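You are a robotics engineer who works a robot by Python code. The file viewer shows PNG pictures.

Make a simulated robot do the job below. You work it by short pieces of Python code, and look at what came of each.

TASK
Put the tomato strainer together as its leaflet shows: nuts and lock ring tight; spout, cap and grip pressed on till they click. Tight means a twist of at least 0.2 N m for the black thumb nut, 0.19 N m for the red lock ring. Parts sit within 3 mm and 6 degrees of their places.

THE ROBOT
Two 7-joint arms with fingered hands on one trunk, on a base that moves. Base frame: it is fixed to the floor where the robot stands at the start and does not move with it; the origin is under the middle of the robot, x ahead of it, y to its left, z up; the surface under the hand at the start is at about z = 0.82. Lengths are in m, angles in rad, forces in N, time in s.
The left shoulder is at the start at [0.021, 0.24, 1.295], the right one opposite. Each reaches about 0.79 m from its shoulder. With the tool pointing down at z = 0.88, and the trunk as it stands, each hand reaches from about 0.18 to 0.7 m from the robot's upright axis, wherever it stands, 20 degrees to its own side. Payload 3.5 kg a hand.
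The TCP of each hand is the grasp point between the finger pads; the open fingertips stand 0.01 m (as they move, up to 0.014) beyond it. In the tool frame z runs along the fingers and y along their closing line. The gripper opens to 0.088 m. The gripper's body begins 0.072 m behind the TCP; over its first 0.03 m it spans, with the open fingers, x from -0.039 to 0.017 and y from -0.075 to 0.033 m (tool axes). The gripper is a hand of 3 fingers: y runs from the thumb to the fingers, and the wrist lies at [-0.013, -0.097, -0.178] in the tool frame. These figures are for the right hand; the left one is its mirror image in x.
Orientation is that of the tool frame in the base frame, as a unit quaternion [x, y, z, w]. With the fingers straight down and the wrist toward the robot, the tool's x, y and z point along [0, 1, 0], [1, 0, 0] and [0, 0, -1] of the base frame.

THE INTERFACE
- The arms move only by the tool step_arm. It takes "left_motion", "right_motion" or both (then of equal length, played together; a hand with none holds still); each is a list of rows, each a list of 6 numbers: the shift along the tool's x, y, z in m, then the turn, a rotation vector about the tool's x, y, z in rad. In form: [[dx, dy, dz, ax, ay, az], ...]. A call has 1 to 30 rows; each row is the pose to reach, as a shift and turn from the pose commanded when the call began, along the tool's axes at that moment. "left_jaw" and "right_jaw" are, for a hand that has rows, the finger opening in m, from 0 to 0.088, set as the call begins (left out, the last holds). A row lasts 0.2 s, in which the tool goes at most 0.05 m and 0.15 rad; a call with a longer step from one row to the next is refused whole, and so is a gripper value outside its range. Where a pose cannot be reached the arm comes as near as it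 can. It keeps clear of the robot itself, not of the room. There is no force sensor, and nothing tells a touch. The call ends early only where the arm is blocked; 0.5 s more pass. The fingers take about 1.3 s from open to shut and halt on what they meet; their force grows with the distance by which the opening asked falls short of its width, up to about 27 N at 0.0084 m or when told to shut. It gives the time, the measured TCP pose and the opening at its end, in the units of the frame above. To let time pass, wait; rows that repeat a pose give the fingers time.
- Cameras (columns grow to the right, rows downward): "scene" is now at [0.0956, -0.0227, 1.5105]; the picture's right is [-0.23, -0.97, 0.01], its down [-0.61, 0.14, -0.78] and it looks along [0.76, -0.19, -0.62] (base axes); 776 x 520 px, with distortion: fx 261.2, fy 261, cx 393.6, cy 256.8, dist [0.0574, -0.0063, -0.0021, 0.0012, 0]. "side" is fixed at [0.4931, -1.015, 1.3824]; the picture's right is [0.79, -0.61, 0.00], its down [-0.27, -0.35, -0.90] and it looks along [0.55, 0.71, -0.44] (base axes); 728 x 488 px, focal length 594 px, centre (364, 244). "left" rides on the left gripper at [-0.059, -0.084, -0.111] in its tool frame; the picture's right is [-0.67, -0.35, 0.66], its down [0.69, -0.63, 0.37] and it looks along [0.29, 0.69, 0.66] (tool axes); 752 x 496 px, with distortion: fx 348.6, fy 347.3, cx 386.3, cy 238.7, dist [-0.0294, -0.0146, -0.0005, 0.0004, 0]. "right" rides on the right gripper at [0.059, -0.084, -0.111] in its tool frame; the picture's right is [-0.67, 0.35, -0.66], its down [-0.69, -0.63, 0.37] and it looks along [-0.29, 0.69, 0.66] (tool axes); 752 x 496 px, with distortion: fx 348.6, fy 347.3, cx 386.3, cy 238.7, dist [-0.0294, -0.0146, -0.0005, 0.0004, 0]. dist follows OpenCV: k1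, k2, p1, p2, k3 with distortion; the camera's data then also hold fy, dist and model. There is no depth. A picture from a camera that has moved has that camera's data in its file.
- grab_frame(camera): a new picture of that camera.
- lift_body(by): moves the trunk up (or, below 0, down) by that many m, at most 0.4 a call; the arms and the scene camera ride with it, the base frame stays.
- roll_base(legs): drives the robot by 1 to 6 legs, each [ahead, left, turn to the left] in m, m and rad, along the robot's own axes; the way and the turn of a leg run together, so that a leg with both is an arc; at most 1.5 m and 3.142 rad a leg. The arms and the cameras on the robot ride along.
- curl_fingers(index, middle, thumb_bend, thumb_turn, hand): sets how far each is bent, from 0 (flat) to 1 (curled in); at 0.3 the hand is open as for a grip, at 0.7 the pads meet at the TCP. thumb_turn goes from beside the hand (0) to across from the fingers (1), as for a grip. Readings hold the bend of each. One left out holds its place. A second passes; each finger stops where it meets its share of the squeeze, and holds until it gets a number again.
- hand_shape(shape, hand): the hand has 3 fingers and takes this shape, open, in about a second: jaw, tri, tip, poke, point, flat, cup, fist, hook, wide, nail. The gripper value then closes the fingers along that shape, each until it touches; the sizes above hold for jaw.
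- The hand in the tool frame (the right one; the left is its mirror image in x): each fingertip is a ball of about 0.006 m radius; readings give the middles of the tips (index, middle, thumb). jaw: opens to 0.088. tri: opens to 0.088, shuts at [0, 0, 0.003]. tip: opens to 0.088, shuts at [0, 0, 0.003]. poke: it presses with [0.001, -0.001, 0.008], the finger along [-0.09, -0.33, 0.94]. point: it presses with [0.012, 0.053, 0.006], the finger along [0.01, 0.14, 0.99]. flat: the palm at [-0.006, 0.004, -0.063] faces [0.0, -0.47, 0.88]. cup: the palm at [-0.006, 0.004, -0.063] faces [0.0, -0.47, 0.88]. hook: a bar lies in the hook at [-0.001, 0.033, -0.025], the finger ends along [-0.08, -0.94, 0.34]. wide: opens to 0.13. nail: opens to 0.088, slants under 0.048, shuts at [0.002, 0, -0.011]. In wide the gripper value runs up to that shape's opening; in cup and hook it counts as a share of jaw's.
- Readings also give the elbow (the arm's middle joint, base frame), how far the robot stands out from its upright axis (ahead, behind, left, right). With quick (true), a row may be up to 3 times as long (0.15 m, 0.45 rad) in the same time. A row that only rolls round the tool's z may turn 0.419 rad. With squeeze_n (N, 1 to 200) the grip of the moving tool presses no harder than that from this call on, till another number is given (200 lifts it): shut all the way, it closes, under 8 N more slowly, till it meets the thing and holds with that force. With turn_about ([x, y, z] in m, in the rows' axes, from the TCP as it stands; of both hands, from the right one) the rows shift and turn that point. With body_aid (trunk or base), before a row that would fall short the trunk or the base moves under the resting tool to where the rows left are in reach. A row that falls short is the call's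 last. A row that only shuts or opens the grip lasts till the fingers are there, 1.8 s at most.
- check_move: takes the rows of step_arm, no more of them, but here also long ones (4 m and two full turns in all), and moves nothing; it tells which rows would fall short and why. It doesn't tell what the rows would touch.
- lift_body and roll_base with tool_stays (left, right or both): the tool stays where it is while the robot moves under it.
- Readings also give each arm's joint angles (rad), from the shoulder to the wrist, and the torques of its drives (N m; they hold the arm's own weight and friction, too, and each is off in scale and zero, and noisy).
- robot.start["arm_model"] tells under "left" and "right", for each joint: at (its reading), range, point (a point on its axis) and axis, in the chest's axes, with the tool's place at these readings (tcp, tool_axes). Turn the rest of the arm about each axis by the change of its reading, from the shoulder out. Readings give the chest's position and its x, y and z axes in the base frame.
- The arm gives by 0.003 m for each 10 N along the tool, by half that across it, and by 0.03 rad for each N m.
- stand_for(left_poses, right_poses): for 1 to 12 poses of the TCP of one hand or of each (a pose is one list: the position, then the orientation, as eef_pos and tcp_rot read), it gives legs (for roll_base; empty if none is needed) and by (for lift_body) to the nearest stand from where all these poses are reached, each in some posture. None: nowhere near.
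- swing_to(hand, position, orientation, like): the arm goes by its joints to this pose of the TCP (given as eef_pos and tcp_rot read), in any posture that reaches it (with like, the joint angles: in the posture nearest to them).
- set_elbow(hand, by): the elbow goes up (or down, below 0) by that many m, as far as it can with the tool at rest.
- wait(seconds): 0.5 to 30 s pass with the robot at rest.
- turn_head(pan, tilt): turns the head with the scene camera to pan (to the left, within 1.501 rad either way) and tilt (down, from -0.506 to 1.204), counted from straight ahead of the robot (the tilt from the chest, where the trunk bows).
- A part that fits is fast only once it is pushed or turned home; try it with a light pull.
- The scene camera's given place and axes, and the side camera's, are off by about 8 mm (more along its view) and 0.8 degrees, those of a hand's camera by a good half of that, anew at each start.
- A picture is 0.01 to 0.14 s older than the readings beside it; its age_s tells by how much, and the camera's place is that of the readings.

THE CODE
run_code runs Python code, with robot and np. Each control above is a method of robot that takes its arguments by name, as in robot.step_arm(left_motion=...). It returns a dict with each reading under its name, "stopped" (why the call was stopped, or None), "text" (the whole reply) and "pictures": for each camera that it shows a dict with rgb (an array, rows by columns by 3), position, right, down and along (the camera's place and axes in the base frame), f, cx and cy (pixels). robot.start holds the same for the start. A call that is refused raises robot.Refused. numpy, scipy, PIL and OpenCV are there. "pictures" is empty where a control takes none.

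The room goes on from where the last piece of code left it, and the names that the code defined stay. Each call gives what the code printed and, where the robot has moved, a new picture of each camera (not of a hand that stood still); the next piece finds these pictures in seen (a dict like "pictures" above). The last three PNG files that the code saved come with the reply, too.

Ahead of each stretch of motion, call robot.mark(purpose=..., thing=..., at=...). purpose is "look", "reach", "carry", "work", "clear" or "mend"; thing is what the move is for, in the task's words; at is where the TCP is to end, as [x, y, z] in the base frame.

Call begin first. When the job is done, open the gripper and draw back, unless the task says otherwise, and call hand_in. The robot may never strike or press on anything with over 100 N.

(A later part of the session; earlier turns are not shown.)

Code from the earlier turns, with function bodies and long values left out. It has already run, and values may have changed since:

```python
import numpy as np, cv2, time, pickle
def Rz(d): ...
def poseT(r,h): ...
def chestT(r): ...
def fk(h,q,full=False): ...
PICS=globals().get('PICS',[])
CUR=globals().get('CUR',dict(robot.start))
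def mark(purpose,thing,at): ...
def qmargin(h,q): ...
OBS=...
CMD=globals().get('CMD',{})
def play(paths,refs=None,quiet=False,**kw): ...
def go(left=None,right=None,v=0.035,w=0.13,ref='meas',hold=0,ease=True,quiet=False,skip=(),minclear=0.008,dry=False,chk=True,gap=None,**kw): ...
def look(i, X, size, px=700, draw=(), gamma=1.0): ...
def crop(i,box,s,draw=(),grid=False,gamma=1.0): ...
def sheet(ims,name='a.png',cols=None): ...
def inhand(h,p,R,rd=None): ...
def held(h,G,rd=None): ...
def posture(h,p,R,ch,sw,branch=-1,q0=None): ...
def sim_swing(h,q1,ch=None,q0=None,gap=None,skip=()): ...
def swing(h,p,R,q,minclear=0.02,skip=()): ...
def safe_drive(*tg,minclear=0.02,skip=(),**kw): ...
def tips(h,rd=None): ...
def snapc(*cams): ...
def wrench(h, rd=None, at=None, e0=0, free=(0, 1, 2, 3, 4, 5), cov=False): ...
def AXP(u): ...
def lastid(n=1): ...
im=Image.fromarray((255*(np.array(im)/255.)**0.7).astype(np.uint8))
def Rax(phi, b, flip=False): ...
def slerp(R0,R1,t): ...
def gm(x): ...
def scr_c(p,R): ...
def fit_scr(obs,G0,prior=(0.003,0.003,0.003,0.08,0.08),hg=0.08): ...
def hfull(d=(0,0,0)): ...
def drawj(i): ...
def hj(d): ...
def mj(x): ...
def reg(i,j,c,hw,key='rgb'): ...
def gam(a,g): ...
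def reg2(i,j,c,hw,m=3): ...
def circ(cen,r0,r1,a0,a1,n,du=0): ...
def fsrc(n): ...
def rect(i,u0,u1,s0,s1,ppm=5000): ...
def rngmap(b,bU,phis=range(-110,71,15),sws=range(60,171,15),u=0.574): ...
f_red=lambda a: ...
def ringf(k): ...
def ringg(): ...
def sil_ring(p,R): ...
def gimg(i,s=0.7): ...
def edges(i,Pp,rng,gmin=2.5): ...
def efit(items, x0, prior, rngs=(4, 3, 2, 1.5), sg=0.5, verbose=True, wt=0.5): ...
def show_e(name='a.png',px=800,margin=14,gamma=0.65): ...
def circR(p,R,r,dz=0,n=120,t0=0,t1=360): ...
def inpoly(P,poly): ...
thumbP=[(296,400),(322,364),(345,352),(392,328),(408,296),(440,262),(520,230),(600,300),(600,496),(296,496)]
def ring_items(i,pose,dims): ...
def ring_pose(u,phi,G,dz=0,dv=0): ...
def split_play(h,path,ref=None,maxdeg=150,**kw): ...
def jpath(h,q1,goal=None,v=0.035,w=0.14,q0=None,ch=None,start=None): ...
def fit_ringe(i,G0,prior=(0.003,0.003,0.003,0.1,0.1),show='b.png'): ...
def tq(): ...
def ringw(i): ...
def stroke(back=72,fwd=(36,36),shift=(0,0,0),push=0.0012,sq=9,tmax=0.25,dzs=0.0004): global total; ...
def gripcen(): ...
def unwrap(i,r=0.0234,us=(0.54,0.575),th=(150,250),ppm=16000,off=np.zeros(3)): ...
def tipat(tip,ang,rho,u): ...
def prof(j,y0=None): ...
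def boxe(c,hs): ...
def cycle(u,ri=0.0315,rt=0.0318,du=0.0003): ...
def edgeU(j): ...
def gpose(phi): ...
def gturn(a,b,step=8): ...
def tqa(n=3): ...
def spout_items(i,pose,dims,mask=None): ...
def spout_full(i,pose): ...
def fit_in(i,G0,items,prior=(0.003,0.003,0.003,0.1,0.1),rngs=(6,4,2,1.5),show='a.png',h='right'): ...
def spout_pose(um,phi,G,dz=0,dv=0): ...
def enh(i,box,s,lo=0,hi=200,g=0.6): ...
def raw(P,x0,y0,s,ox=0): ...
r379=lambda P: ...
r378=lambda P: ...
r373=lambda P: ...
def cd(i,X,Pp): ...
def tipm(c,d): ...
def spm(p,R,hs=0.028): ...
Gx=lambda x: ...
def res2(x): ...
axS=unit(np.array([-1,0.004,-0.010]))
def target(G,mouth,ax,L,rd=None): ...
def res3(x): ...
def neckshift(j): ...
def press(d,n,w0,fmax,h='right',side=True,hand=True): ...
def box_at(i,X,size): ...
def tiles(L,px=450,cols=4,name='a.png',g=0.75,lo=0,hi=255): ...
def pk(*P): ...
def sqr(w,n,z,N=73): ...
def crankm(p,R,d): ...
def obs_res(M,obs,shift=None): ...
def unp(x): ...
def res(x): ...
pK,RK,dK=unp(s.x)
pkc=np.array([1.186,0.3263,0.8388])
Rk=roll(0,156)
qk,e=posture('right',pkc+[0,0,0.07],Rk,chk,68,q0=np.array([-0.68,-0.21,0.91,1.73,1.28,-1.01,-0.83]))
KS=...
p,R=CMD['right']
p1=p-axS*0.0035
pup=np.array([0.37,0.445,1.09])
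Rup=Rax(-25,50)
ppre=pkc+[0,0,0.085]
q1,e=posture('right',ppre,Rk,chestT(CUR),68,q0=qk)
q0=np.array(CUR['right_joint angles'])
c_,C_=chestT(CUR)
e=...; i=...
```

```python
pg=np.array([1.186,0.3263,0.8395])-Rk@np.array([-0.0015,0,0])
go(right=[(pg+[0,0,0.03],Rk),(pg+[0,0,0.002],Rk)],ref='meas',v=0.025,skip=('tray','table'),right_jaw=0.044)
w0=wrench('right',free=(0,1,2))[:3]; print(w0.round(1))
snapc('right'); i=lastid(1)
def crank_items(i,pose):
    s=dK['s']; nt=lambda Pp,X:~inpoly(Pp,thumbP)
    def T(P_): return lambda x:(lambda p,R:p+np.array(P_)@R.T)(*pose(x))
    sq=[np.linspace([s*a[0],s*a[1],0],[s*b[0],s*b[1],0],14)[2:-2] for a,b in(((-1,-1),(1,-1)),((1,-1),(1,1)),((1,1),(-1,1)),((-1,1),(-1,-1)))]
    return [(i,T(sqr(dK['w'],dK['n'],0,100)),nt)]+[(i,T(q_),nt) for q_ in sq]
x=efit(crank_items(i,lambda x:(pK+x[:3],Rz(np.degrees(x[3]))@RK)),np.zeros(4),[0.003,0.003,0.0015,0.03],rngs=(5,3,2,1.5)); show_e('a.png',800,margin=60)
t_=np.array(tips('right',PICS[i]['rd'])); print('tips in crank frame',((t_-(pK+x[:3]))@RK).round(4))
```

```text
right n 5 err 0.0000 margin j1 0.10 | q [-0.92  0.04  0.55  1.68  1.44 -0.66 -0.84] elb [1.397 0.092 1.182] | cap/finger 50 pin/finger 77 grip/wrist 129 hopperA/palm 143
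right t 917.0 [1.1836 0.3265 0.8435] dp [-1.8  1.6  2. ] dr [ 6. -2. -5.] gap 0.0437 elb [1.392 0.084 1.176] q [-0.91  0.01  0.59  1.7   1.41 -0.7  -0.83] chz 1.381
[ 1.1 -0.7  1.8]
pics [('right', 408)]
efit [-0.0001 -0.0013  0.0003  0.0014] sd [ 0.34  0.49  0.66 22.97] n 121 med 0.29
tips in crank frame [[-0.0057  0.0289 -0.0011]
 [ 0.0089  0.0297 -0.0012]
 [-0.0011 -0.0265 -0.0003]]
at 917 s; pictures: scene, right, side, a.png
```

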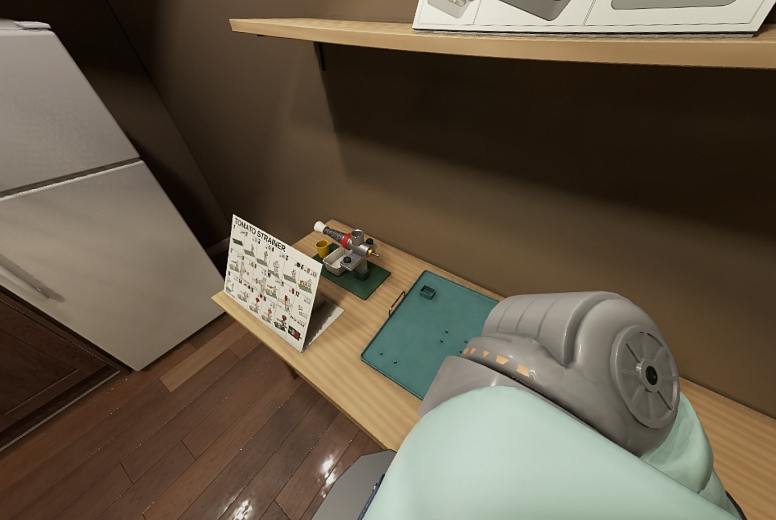

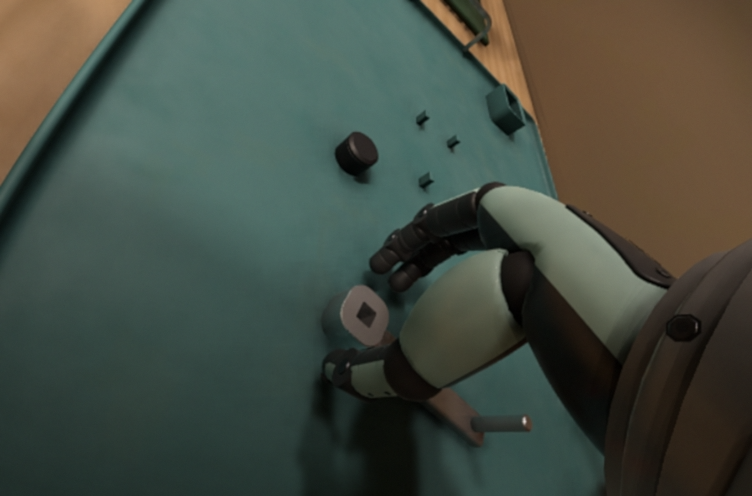

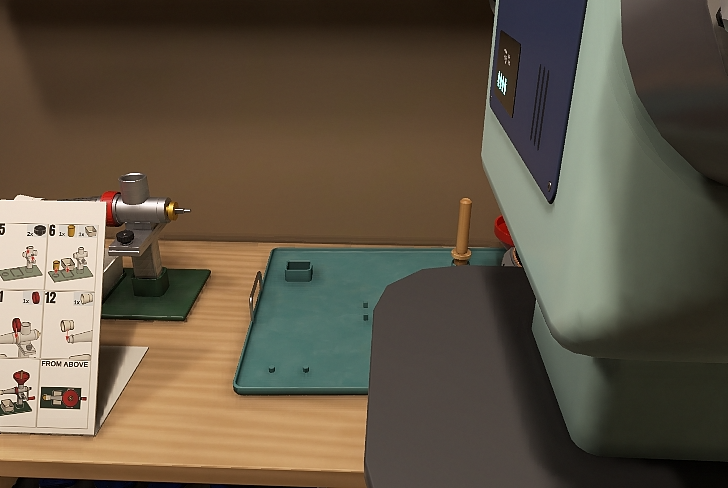

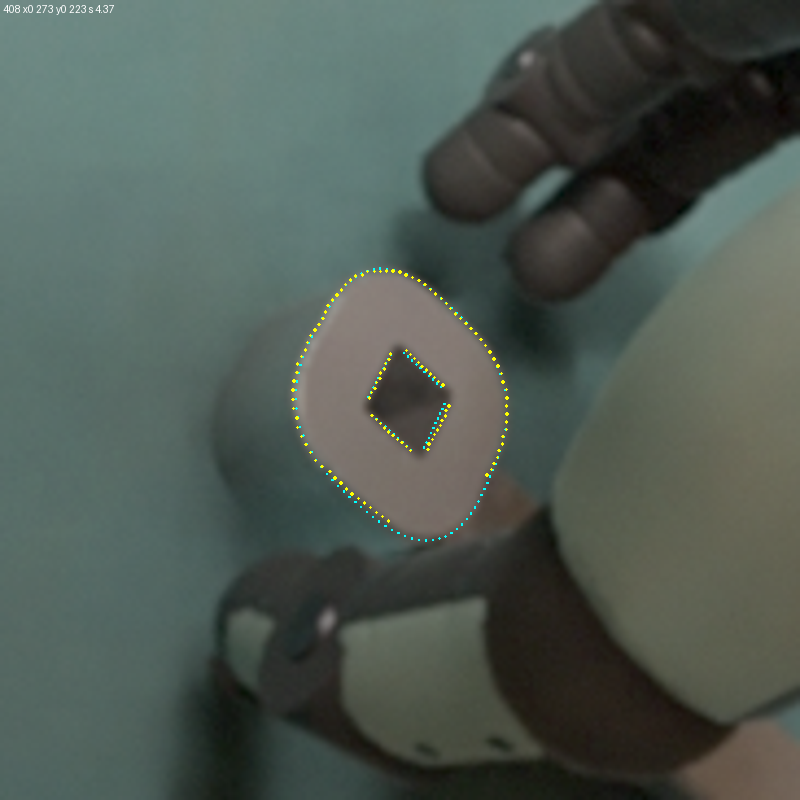

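```python
for n in ['go','play','do','report','to_meas','target','pushw','press','wrench','inhand','held','tcp_for','fit_in','crank_items','crankm','mark','tips','roll','snapc','look','show_e','efit','simv','obj_clear','twist']:
    try:
        fsrc(n)
    except Exception as e:
        print(n,'ERR',e)
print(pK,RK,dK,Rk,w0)
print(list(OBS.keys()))
```

```text
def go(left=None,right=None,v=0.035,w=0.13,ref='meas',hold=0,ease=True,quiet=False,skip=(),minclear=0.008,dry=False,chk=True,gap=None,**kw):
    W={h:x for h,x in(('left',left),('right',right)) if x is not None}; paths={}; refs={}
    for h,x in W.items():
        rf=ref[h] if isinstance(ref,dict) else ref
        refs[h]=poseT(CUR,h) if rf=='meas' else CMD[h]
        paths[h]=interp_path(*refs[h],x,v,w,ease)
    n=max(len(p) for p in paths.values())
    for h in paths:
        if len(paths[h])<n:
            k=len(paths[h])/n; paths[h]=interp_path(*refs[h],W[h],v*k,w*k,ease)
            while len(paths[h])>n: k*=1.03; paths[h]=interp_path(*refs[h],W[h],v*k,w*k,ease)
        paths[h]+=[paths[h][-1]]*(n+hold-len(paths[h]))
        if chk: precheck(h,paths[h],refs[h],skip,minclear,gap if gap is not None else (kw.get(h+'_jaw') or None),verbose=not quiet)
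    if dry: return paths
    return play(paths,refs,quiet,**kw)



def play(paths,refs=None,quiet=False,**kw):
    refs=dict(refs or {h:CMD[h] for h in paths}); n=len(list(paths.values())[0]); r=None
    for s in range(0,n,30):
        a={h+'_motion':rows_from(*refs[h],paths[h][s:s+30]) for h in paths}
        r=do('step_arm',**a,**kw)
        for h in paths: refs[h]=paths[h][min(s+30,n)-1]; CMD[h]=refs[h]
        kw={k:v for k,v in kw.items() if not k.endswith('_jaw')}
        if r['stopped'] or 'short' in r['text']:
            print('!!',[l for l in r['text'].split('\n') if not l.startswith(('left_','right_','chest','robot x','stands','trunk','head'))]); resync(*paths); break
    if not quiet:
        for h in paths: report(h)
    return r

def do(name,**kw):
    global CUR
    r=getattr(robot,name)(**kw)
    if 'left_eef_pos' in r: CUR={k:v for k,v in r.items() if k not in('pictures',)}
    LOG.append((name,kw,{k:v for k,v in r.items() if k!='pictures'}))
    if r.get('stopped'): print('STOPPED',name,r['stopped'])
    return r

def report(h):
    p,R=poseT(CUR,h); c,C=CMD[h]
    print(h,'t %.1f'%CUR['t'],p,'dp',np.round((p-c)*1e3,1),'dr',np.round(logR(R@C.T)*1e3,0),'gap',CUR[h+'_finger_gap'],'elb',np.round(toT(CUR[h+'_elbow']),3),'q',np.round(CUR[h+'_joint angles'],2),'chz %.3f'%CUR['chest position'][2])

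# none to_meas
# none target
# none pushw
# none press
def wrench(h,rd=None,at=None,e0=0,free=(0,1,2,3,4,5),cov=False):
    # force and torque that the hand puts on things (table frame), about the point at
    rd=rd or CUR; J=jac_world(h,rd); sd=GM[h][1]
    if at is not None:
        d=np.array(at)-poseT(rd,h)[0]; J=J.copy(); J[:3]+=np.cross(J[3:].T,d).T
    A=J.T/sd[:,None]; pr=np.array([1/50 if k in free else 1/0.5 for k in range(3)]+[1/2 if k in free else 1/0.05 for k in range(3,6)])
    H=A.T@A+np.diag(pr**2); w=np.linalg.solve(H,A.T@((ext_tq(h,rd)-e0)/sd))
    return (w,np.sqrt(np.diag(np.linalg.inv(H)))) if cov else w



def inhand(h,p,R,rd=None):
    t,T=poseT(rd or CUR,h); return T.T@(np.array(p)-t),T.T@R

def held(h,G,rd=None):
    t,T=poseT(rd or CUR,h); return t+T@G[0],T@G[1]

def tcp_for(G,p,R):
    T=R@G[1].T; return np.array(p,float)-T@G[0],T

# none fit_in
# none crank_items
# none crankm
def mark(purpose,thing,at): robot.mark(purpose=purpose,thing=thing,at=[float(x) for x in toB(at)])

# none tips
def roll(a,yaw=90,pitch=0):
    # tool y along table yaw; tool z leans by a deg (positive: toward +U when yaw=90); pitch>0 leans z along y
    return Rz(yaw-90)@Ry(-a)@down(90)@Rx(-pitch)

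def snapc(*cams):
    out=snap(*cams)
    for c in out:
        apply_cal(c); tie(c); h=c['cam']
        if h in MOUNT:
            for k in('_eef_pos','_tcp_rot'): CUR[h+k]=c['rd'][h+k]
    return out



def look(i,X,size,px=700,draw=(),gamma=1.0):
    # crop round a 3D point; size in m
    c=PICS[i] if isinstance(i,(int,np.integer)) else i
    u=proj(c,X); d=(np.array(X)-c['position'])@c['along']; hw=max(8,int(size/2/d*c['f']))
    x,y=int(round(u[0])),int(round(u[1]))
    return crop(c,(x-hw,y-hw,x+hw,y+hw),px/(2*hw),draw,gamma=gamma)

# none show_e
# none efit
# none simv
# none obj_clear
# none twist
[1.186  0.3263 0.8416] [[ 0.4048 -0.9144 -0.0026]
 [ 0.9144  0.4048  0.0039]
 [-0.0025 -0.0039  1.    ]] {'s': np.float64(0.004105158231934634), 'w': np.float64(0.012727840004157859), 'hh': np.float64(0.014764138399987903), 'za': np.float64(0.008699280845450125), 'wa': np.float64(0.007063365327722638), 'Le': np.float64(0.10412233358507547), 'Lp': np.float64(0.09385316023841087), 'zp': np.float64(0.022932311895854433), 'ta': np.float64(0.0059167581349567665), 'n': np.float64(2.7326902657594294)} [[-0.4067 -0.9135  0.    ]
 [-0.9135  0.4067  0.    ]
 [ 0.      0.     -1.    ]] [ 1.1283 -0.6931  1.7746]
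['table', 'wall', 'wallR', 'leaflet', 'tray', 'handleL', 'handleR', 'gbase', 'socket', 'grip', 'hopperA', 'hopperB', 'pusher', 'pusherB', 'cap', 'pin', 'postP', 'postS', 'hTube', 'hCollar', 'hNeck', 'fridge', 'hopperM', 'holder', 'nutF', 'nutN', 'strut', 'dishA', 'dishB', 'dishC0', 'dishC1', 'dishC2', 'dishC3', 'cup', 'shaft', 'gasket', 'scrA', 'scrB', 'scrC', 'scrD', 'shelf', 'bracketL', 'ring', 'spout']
at 917 s; pictures: none, as the robot has not moved
```

```python
import inspect,dis
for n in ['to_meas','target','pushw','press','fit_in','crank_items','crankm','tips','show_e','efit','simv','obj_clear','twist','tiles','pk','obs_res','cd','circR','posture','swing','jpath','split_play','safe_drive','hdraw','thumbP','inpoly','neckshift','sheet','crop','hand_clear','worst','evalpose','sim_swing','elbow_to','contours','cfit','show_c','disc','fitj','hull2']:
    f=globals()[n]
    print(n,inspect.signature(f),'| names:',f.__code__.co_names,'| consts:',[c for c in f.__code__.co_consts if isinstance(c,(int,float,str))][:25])
print(KS)
im=look(408,pK,0.16,900); sheet([im],'a.png',1)
```

```text
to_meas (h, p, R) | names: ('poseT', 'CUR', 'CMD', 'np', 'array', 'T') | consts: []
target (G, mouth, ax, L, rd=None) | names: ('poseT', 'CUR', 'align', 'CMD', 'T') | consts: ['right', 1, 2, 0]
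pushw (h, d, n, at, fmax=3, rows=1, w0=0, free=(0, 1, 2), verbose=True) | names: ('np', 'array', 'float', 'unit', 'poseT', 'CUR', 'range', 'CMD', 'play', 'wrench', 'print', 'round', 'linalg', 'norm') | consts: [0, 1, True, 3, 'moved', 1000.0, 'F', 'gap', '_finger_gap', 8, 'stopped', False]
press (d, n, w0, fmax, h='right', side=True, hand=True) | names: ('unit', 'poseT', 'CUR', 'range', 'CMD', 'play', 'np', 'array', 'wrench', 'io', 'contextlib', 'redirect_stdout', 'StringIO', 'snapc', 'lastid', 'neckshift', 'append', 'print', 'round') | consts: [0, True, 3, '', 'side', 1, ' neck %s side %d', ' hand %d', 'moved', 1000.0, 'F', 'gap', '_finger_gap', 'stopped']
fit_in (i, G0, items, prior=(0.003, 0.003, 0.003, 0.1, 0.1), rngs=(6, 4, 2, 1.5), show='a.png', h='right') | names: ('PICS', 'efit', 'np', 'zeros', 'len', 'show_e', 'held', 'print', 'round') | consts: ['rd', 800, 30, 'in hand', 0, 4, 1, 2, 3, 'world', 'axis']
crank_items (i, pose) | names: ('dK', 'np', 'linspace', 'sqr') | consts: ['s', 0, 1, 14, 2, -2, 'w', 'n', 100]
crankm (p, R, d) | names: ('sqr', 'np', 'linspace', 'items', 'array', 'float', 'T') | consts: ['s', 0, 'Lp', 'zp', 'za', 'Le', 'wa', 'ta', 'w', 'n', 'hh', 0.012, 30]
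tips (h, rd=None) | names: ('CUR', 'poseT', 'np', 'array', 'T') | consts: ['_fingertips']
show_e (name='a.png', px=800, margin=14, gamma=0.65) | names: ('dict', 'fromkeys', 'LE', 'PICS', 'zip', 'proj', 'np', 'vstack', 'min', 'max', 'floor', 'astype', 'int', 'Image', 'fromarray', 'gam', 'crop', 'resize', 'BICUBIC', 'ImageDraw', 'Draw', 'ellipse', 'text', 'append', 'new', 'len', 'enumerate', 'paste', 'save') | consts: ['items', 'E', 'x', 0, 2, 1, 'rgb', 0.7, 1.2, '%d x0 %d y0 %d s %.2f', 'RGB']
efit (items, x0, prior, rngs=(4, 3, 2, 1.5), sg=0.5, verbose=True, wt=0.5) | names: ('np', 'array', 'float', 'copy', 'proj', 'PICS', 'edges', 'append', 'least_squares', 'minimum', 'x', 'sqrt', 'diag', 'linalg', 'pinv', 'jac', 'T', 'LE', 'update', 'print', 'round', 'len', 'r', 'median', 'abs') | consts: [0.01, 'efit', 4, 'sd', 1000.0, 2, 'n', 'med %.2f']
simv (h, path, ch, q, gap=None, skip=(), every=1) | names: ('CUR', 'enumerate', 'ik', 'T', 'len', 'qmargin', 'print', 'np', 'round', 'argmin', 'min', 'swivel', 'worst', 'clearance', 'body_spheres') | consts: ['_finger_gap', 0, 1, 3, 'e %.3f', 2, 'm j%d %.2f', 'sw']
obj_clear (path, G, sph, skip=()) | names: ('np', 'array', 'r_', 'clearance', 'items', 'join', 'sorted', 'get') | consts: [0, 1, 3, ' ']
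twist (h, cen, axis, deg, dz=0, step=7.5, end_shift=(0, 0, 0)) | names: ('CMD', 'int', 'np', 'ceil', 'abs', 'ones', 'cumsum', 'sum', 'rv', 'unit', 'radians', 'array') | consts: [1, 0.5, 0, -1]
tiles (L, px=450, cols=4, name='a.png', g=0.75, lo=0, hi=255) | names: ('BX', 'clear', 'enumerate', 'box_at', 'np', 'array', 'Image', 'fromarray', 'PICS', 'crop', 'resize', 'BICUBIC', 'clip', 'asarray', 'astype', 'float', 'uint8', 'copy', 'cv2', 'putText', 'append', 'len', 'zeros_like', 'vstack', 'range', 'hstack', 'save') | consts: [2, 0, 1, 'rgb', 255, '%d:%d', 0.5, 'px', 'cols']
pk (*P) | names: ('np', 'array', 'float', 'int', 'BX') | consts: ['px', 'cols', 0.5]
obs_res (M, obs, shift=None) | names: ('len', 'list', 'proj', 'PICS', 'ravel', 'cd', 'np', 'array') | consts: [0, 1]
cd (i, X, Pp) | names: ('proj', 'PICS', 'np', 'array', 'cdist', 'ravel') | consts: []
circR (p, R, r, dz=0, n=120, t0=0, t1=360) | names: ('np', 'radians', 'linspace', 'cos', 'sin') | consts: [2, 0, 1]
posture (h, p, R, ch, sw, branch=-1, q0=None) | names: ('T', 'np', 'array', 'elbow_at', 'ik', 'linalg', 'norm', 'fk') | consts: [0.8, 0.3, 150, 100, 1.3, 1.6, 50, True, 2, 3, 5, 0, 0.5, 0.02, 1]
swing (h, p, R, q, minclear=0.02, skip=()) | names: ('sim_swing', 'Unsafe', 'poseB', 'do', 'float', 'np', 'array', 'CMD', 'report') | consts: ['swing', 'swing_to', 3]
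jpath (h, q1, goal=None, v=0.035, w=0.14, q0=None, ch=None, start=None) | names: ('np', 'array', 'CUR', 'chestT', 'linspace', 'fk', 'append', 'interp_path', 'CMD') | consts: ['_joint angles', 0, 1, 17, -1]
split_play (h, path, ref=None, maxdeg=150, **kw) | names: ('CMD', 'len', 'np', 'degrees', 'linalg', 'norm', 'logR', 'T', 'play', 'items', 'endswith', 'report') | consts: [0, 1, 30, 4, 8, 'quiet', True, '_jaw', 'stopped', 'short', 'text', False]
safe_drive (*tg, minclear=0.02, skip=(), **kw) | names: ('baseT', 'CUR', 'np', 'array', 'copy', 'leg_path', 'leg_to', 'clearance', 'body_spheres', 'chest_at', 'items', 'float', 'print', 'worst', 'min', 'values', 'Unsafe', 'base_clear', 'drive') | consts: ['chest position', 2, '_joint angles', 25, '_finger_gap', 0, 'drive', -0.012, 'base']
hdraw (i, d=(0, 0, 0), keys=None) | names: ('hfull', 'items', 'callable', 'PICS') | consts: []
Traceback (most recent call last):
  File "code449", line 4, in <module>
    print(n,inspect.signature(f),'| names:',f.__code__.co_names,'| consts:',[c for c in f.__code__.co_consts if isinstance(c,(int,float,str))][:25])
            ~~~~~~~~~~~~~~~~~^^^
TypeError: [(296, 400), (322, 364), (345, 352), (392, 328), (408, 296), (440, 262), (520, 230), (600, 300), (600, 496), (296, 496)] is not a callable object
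at 917 s; pictures: none, as the robot has not moved
```

```python
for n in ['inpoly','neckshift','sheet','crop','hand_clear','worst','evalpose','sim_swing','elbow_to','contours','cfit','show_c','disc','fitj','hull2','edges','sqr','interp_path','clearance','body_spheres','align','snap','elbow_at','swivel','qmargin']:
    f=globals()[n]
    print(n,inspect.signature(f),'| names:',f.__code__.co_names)
for n in ['edges','efit','crop','sheet','precheck','evalpose','worst','hand_clear']:
    fsrc(n)
print(KS)
im=look(408,pK,0.16,900); sheet([im],'a.png',1)
```

```text
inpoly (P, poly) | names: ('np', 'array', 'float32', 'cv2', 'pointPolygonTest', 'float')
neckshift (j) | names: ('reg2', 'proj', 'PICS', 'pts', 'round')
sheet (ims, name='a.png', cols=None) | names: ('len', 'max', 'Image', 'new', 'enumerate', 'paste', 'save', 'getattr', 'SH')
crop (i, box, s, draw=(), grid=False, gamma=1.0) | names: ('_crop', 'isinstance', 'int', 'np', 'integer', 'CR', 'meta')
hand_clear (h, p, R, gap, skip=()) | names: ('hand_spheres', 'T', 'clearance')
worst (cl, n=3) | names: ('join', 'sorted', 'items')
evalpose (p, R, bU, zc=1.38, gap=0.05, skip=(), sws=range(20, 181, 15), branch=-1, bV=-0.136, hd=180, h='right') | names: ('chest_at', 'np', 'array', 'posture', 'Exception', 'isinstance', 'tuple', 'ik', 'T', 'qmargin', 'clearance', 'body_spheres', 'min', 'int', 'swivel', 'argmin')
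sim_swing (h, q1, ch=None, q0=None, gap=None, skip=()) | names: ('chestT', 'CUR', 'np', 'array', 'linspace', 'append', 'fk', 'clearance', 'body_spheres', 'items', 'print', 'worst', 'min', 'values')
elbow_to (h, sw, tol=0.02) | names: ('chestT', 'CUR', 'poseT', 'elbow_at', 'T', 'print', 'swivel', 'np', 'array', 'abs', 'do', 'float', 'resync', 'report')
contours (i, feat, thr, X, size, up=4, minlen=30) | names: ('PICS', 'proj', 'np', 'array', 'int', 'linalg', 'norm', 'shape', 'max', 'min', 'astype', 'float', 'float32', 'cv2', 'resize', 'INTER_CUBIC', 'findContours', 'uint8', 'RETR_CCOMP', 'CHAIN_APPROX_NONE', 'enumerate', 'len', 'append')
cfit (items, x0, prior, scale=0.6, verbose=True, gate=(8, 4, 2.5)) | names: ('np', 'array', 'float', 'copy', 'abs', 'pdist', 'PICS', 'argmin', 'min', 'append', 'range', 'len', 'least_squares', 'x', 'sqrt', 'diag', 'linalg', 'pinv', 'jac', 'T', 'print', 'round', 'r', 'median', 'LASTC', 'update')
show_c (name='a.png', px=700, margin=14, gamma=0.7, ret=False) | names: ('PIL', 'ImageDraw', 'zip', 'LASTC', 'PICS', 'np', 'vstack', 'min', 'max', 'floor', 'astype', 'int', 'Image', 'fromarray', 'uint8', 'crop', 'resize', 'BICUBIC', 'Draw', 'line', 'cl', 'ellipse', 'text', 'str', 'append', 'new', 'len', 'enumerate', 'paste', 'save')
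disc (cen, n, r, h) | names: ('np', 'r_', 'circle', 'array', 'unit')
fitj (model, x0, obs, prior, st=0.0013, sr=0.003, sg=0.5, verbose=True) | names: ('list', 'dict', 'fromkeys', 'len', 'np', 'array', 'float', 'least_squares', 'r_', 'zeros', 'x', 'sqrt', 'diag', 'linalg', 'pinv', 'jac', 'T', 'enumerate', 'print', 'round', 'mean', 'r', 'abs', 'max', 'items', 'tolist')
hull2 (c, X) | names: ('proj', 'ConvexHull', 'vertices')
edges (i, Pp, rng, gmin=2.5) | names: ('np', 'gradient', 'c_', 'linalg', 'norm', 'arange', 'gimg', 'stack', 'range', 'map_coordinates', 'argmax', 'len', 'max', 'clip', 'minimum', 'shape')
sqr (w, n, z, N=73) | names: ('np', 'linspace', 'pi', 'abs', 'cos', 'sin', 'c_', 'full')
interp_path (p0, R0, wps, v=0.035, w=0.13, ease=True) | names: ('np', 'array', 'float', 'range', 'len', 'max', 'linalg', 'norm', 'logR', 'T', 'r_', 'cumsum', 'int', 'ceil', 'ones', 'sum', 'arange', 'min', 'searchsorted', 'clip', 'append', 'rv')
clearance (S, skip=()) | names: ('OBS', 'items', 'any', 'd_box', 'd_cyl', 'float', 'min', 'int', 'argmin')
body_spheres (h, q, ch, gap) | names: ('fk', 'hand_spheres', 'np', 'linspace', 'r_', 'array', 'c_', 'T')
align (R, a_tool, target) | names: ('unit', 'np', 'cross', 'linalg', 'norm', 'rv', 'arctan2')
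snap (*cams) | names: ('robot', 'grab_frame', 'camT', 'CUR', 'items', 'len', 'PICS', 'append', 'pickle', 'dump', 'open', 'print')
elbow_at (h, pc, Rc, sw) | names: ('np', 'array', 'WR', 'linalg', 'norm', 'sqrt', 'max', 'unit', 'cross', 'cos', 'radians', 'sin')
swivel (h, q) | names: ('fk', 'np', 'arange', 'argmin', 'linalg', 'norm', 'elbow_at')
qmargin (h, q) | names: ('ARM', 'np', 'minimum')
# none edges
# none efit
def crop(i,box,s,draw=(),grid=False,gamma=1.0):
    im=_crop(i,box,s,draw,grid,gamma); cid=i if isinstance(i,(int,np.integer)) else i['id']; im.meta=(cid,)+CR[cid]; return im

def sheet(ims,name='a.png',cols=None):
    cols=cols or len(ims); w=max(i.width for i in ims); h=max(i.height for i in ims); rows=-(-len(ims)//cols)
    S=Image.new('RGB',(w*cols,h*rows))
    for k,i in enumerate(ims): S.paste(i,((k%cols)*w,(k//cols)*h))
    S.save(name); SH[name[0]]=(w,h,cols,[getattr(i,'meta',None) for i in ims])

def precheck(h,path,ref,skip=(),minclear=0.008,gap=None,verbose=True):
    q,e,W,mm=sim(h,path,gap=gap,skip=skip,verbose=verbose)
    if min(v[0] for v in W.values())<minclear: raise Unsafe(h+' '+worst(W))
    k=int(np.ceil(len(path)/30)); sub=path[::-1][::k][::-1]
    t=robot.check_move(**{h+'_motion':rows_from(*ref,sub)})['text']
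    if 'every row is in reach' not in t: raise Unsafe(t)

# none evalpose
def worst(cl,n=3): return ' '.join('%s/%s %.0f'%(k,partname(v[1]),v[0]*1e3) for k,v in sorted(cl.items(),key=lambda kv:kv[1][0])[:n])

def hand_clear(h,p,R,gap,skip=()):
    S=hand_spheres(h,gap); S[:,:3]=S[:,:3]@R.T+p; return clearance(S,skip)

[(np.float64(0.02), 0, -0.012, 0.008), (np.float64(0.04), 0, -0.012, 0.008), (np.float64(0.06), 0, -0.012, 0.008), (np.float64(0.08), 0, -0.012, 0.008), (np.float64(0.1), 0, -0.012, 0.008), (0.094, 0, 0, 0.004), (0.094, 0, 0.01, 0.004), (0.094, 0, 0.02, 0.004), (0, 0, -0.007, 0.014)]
at 917 s; pictures: a.png
```

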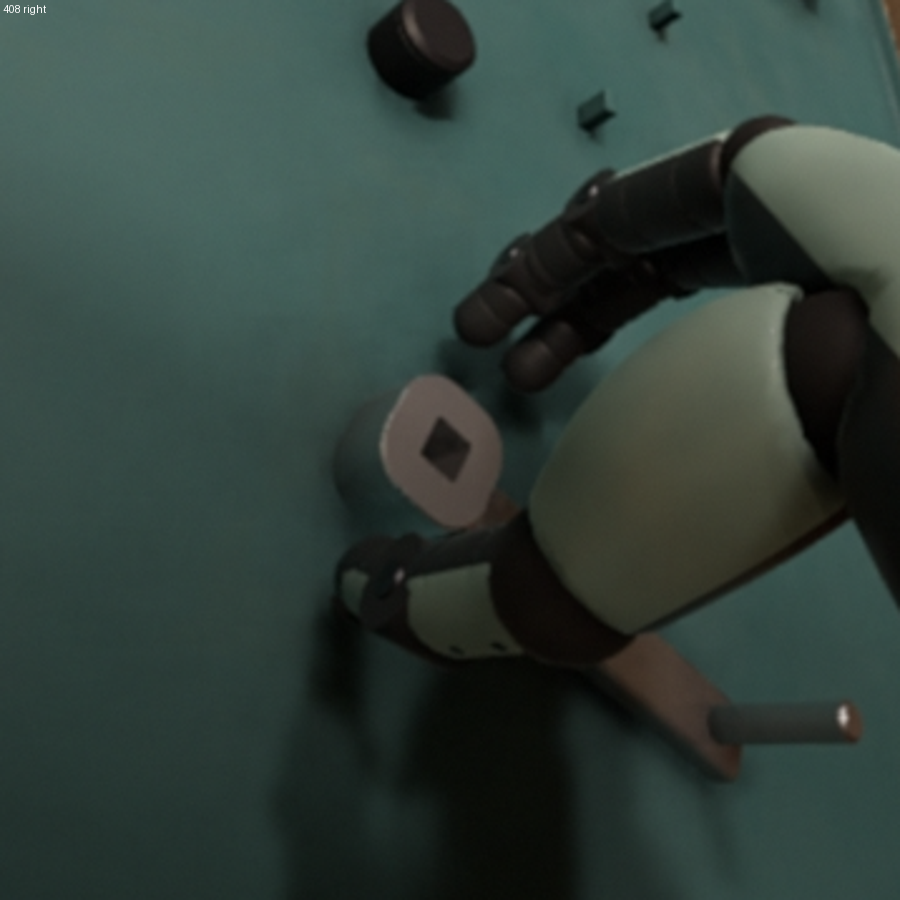

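```python
p,R=CMD['right']
d=RK@np.array([-0.0007,-0.0014,0])+np.array([0,0,-0.0045])
mark('reach','crank',poseT(CUR,'right')[0]+d)
play({'right':[(p+d*0.5,R),(p+d,R)]})
print(wrench('right',free=(0,1,2))[:3]-w0)
snapc('right'); i=lastid(1)
sheet([look(i,pK,0.12,800)],'a.png',1)
```

```text
right t 918.4 [1.1849 0.3247 0.8395] dp [-1.4  1.   2.5] dr [ 6. -2. -7.] gap 0.0437 elb [1.391 0.086 1.18 ] q [-0.9   0.01  0.58  1.68  1.42 -0.69 -0.85] chz 1.381
[-0.6672  1.0508 -0.985 ]
pics [('right', 409)]
at 918 s; pictures: scene, right, side, a.png
```

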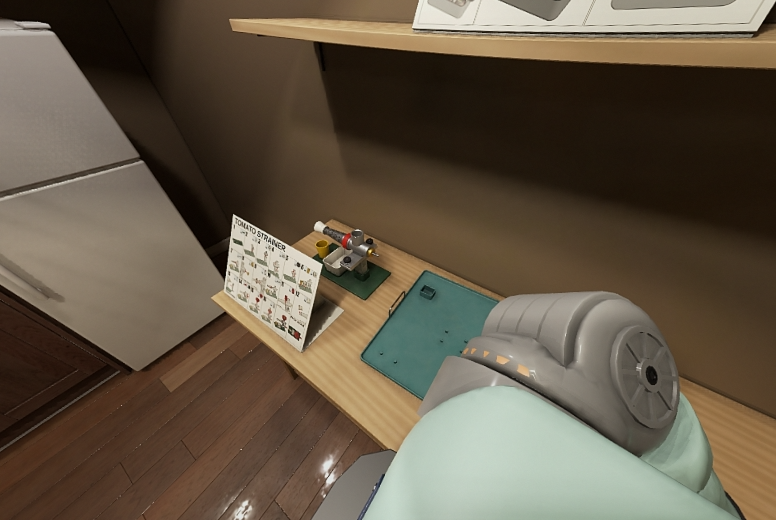

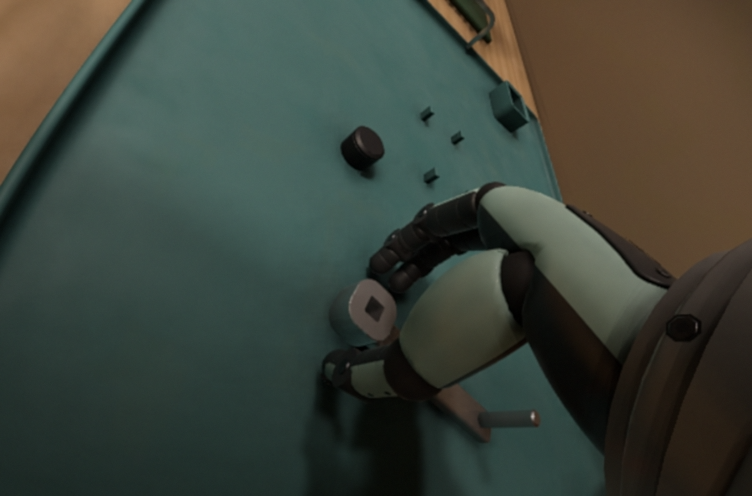

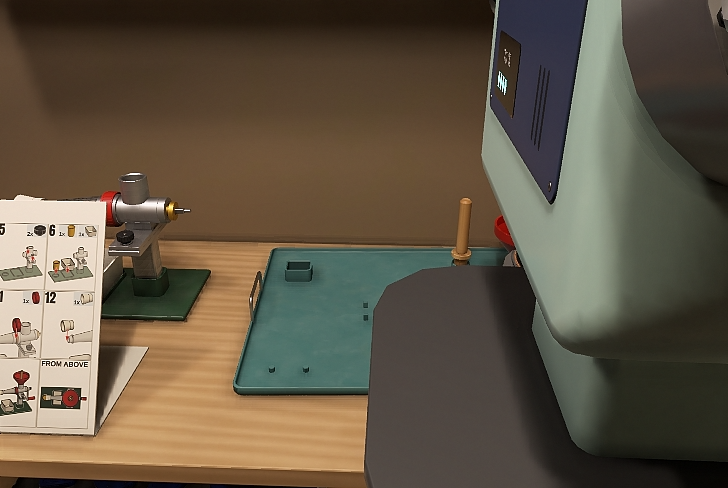

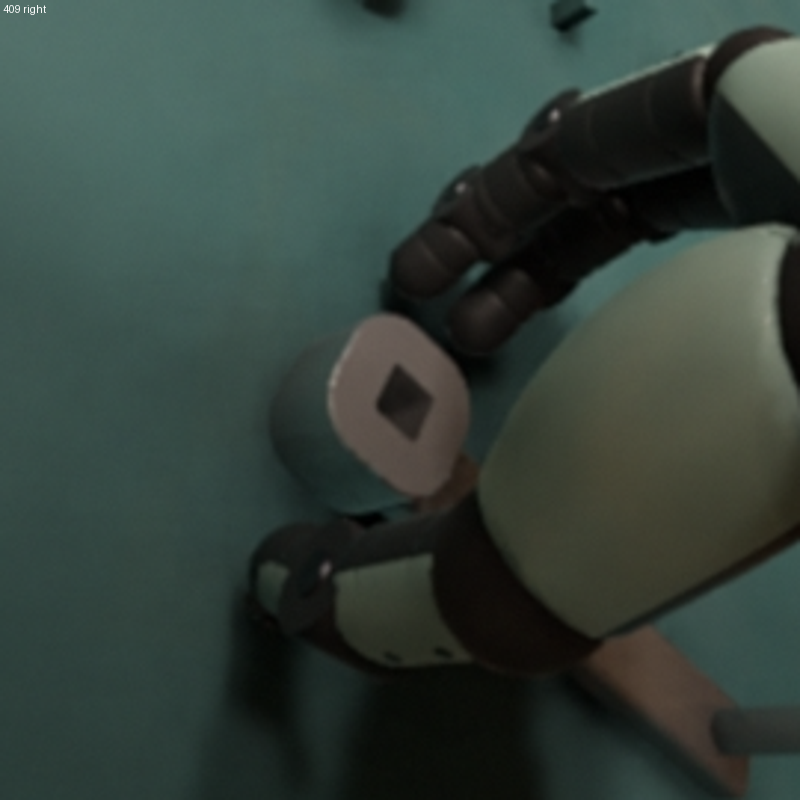

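```python
p,R=CMD['right']
play({'right':[(p,R)]},right_jaw=0.0,squeeze_n=18)
print(wrench('right',free=(0,1,2))[:3]-w0)
snapc('right'); i=lastid(1)
G0=inhand('right',pK+np.array([-0.0001,-0.0013,0.0003]),RK)
print(G0)
GK=fit_in(i,G0,crank_items,prior=(0.003,0.003,0.002,0.05,0.05,0.1))
print(tips('right'))
```

```text
right t 919.9 [1.1847 0.3252 0.8395] dp [-1.7  1.5  2.5] dr [ 6. -2. -7.] gap 0.0214 elb [1.39  0.088 1.178] q [-0.9   0.01  0.58  1.68  1.43 -0.69 -0.85] chz 1.381
[-0.8759  0.8728 -0.7986]
pics [('right', 410)]
(array([ 0.0009, -0.0003, -0.0027]), array([[-0.9999,  0.0092, -0.0089],
       [ 0.0091,  1.    ,  0.0021],
       [ 0.0089,  0.002 , -1.    ]]))
efit [-0.0011 -0.0002  0.     -0.0154 -0.0175 -0.0135] sd [ 0.54  0.84  1.1  15.21 15.48 32.95] n 117 med 0.22
in hand [-0.0002 -0.0005 -0.0027] [ 0.009  0.017 -1.   ] world [1.1866 0.3259 0.8419] axis [-0.024 -0.006  1.   ]
[[1.1695 0.3271 0.836 ]
 [1.1782 0.3413 0.8369]
 [1.2005 0.3197 0.8372]]
at 920 s; pictures: scene, right, side, a.png
```

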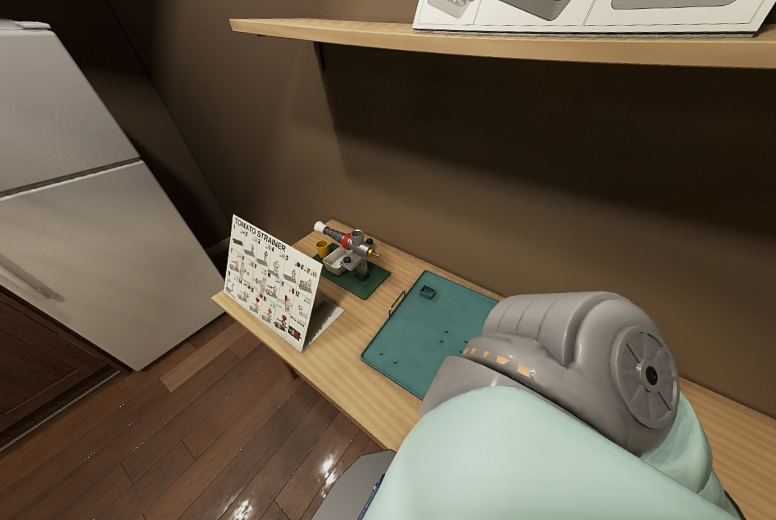

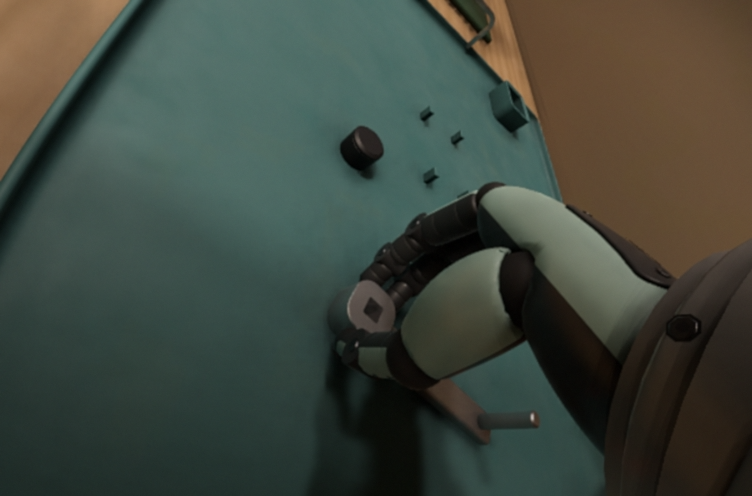

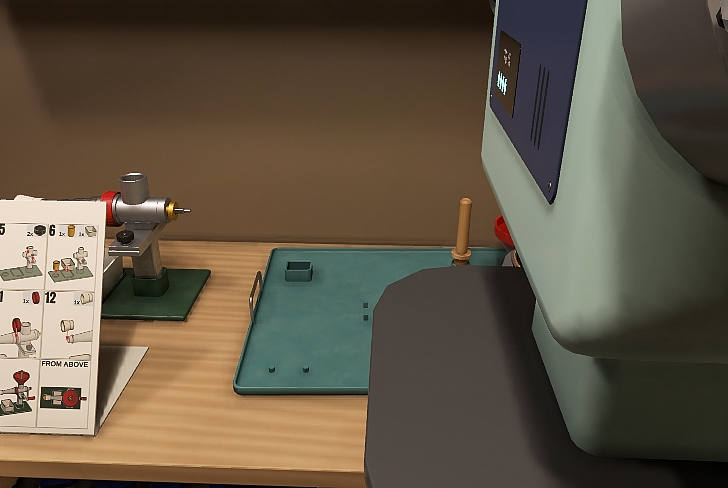

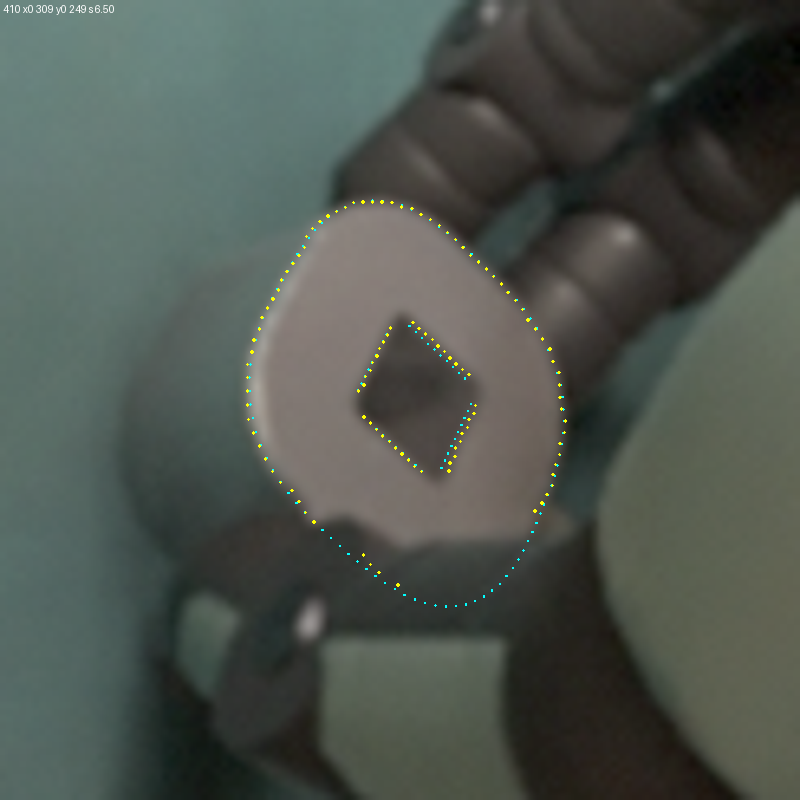

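```python
OBS.pop('pin',None)
mark('carry','crank',AXP(0.74))
p,R=CMD['right']
go(right=[(p+np.array([0,0,0.035]),R)],v=0.012,ref='cmd',chk=False)
print(wrench('right',free=(0,1,2))[:3]-w0)
snapc('right'); i=lastid(1)
a=PICS[410]['rgb'].astype(int); b=PICS[i]['rgb'].astype(int)
pw,Rw=held('right',GK)
M=crankm(pw,Rw,dK)
print(type(M), M.keys() if isinstance(M,dict) else len(M))
sheet([crop(410,(300,250,560,470),3,gamma=0.7),crop(i,(300,250,560,470),3,gamma=0.7)],'a.png',2)
```

```text
right t 921.2 [1.185  0.3267 0.8753] dp [-1.4  3.   3.3] dr [ 6. -2. -7.] gap 0.019 elb [1.404 0.081 1.197] q [-0.97  0.02  0.59  1.82  1.38 -0.74 -0.7 ] chz 1.381
[-0.222   0.1881  1.3578]
pics [('right', 411)]
<class 'dict'> dict_keys(['h--', 'h+-', 'h++', 'h-+', 'hc', 'pt', 'pb', 'e+', 'e-', 'eb-', 'top', 'bot', 'a+', 'a-'])
at 921 s; pictures: scene, right, side, a.png
```

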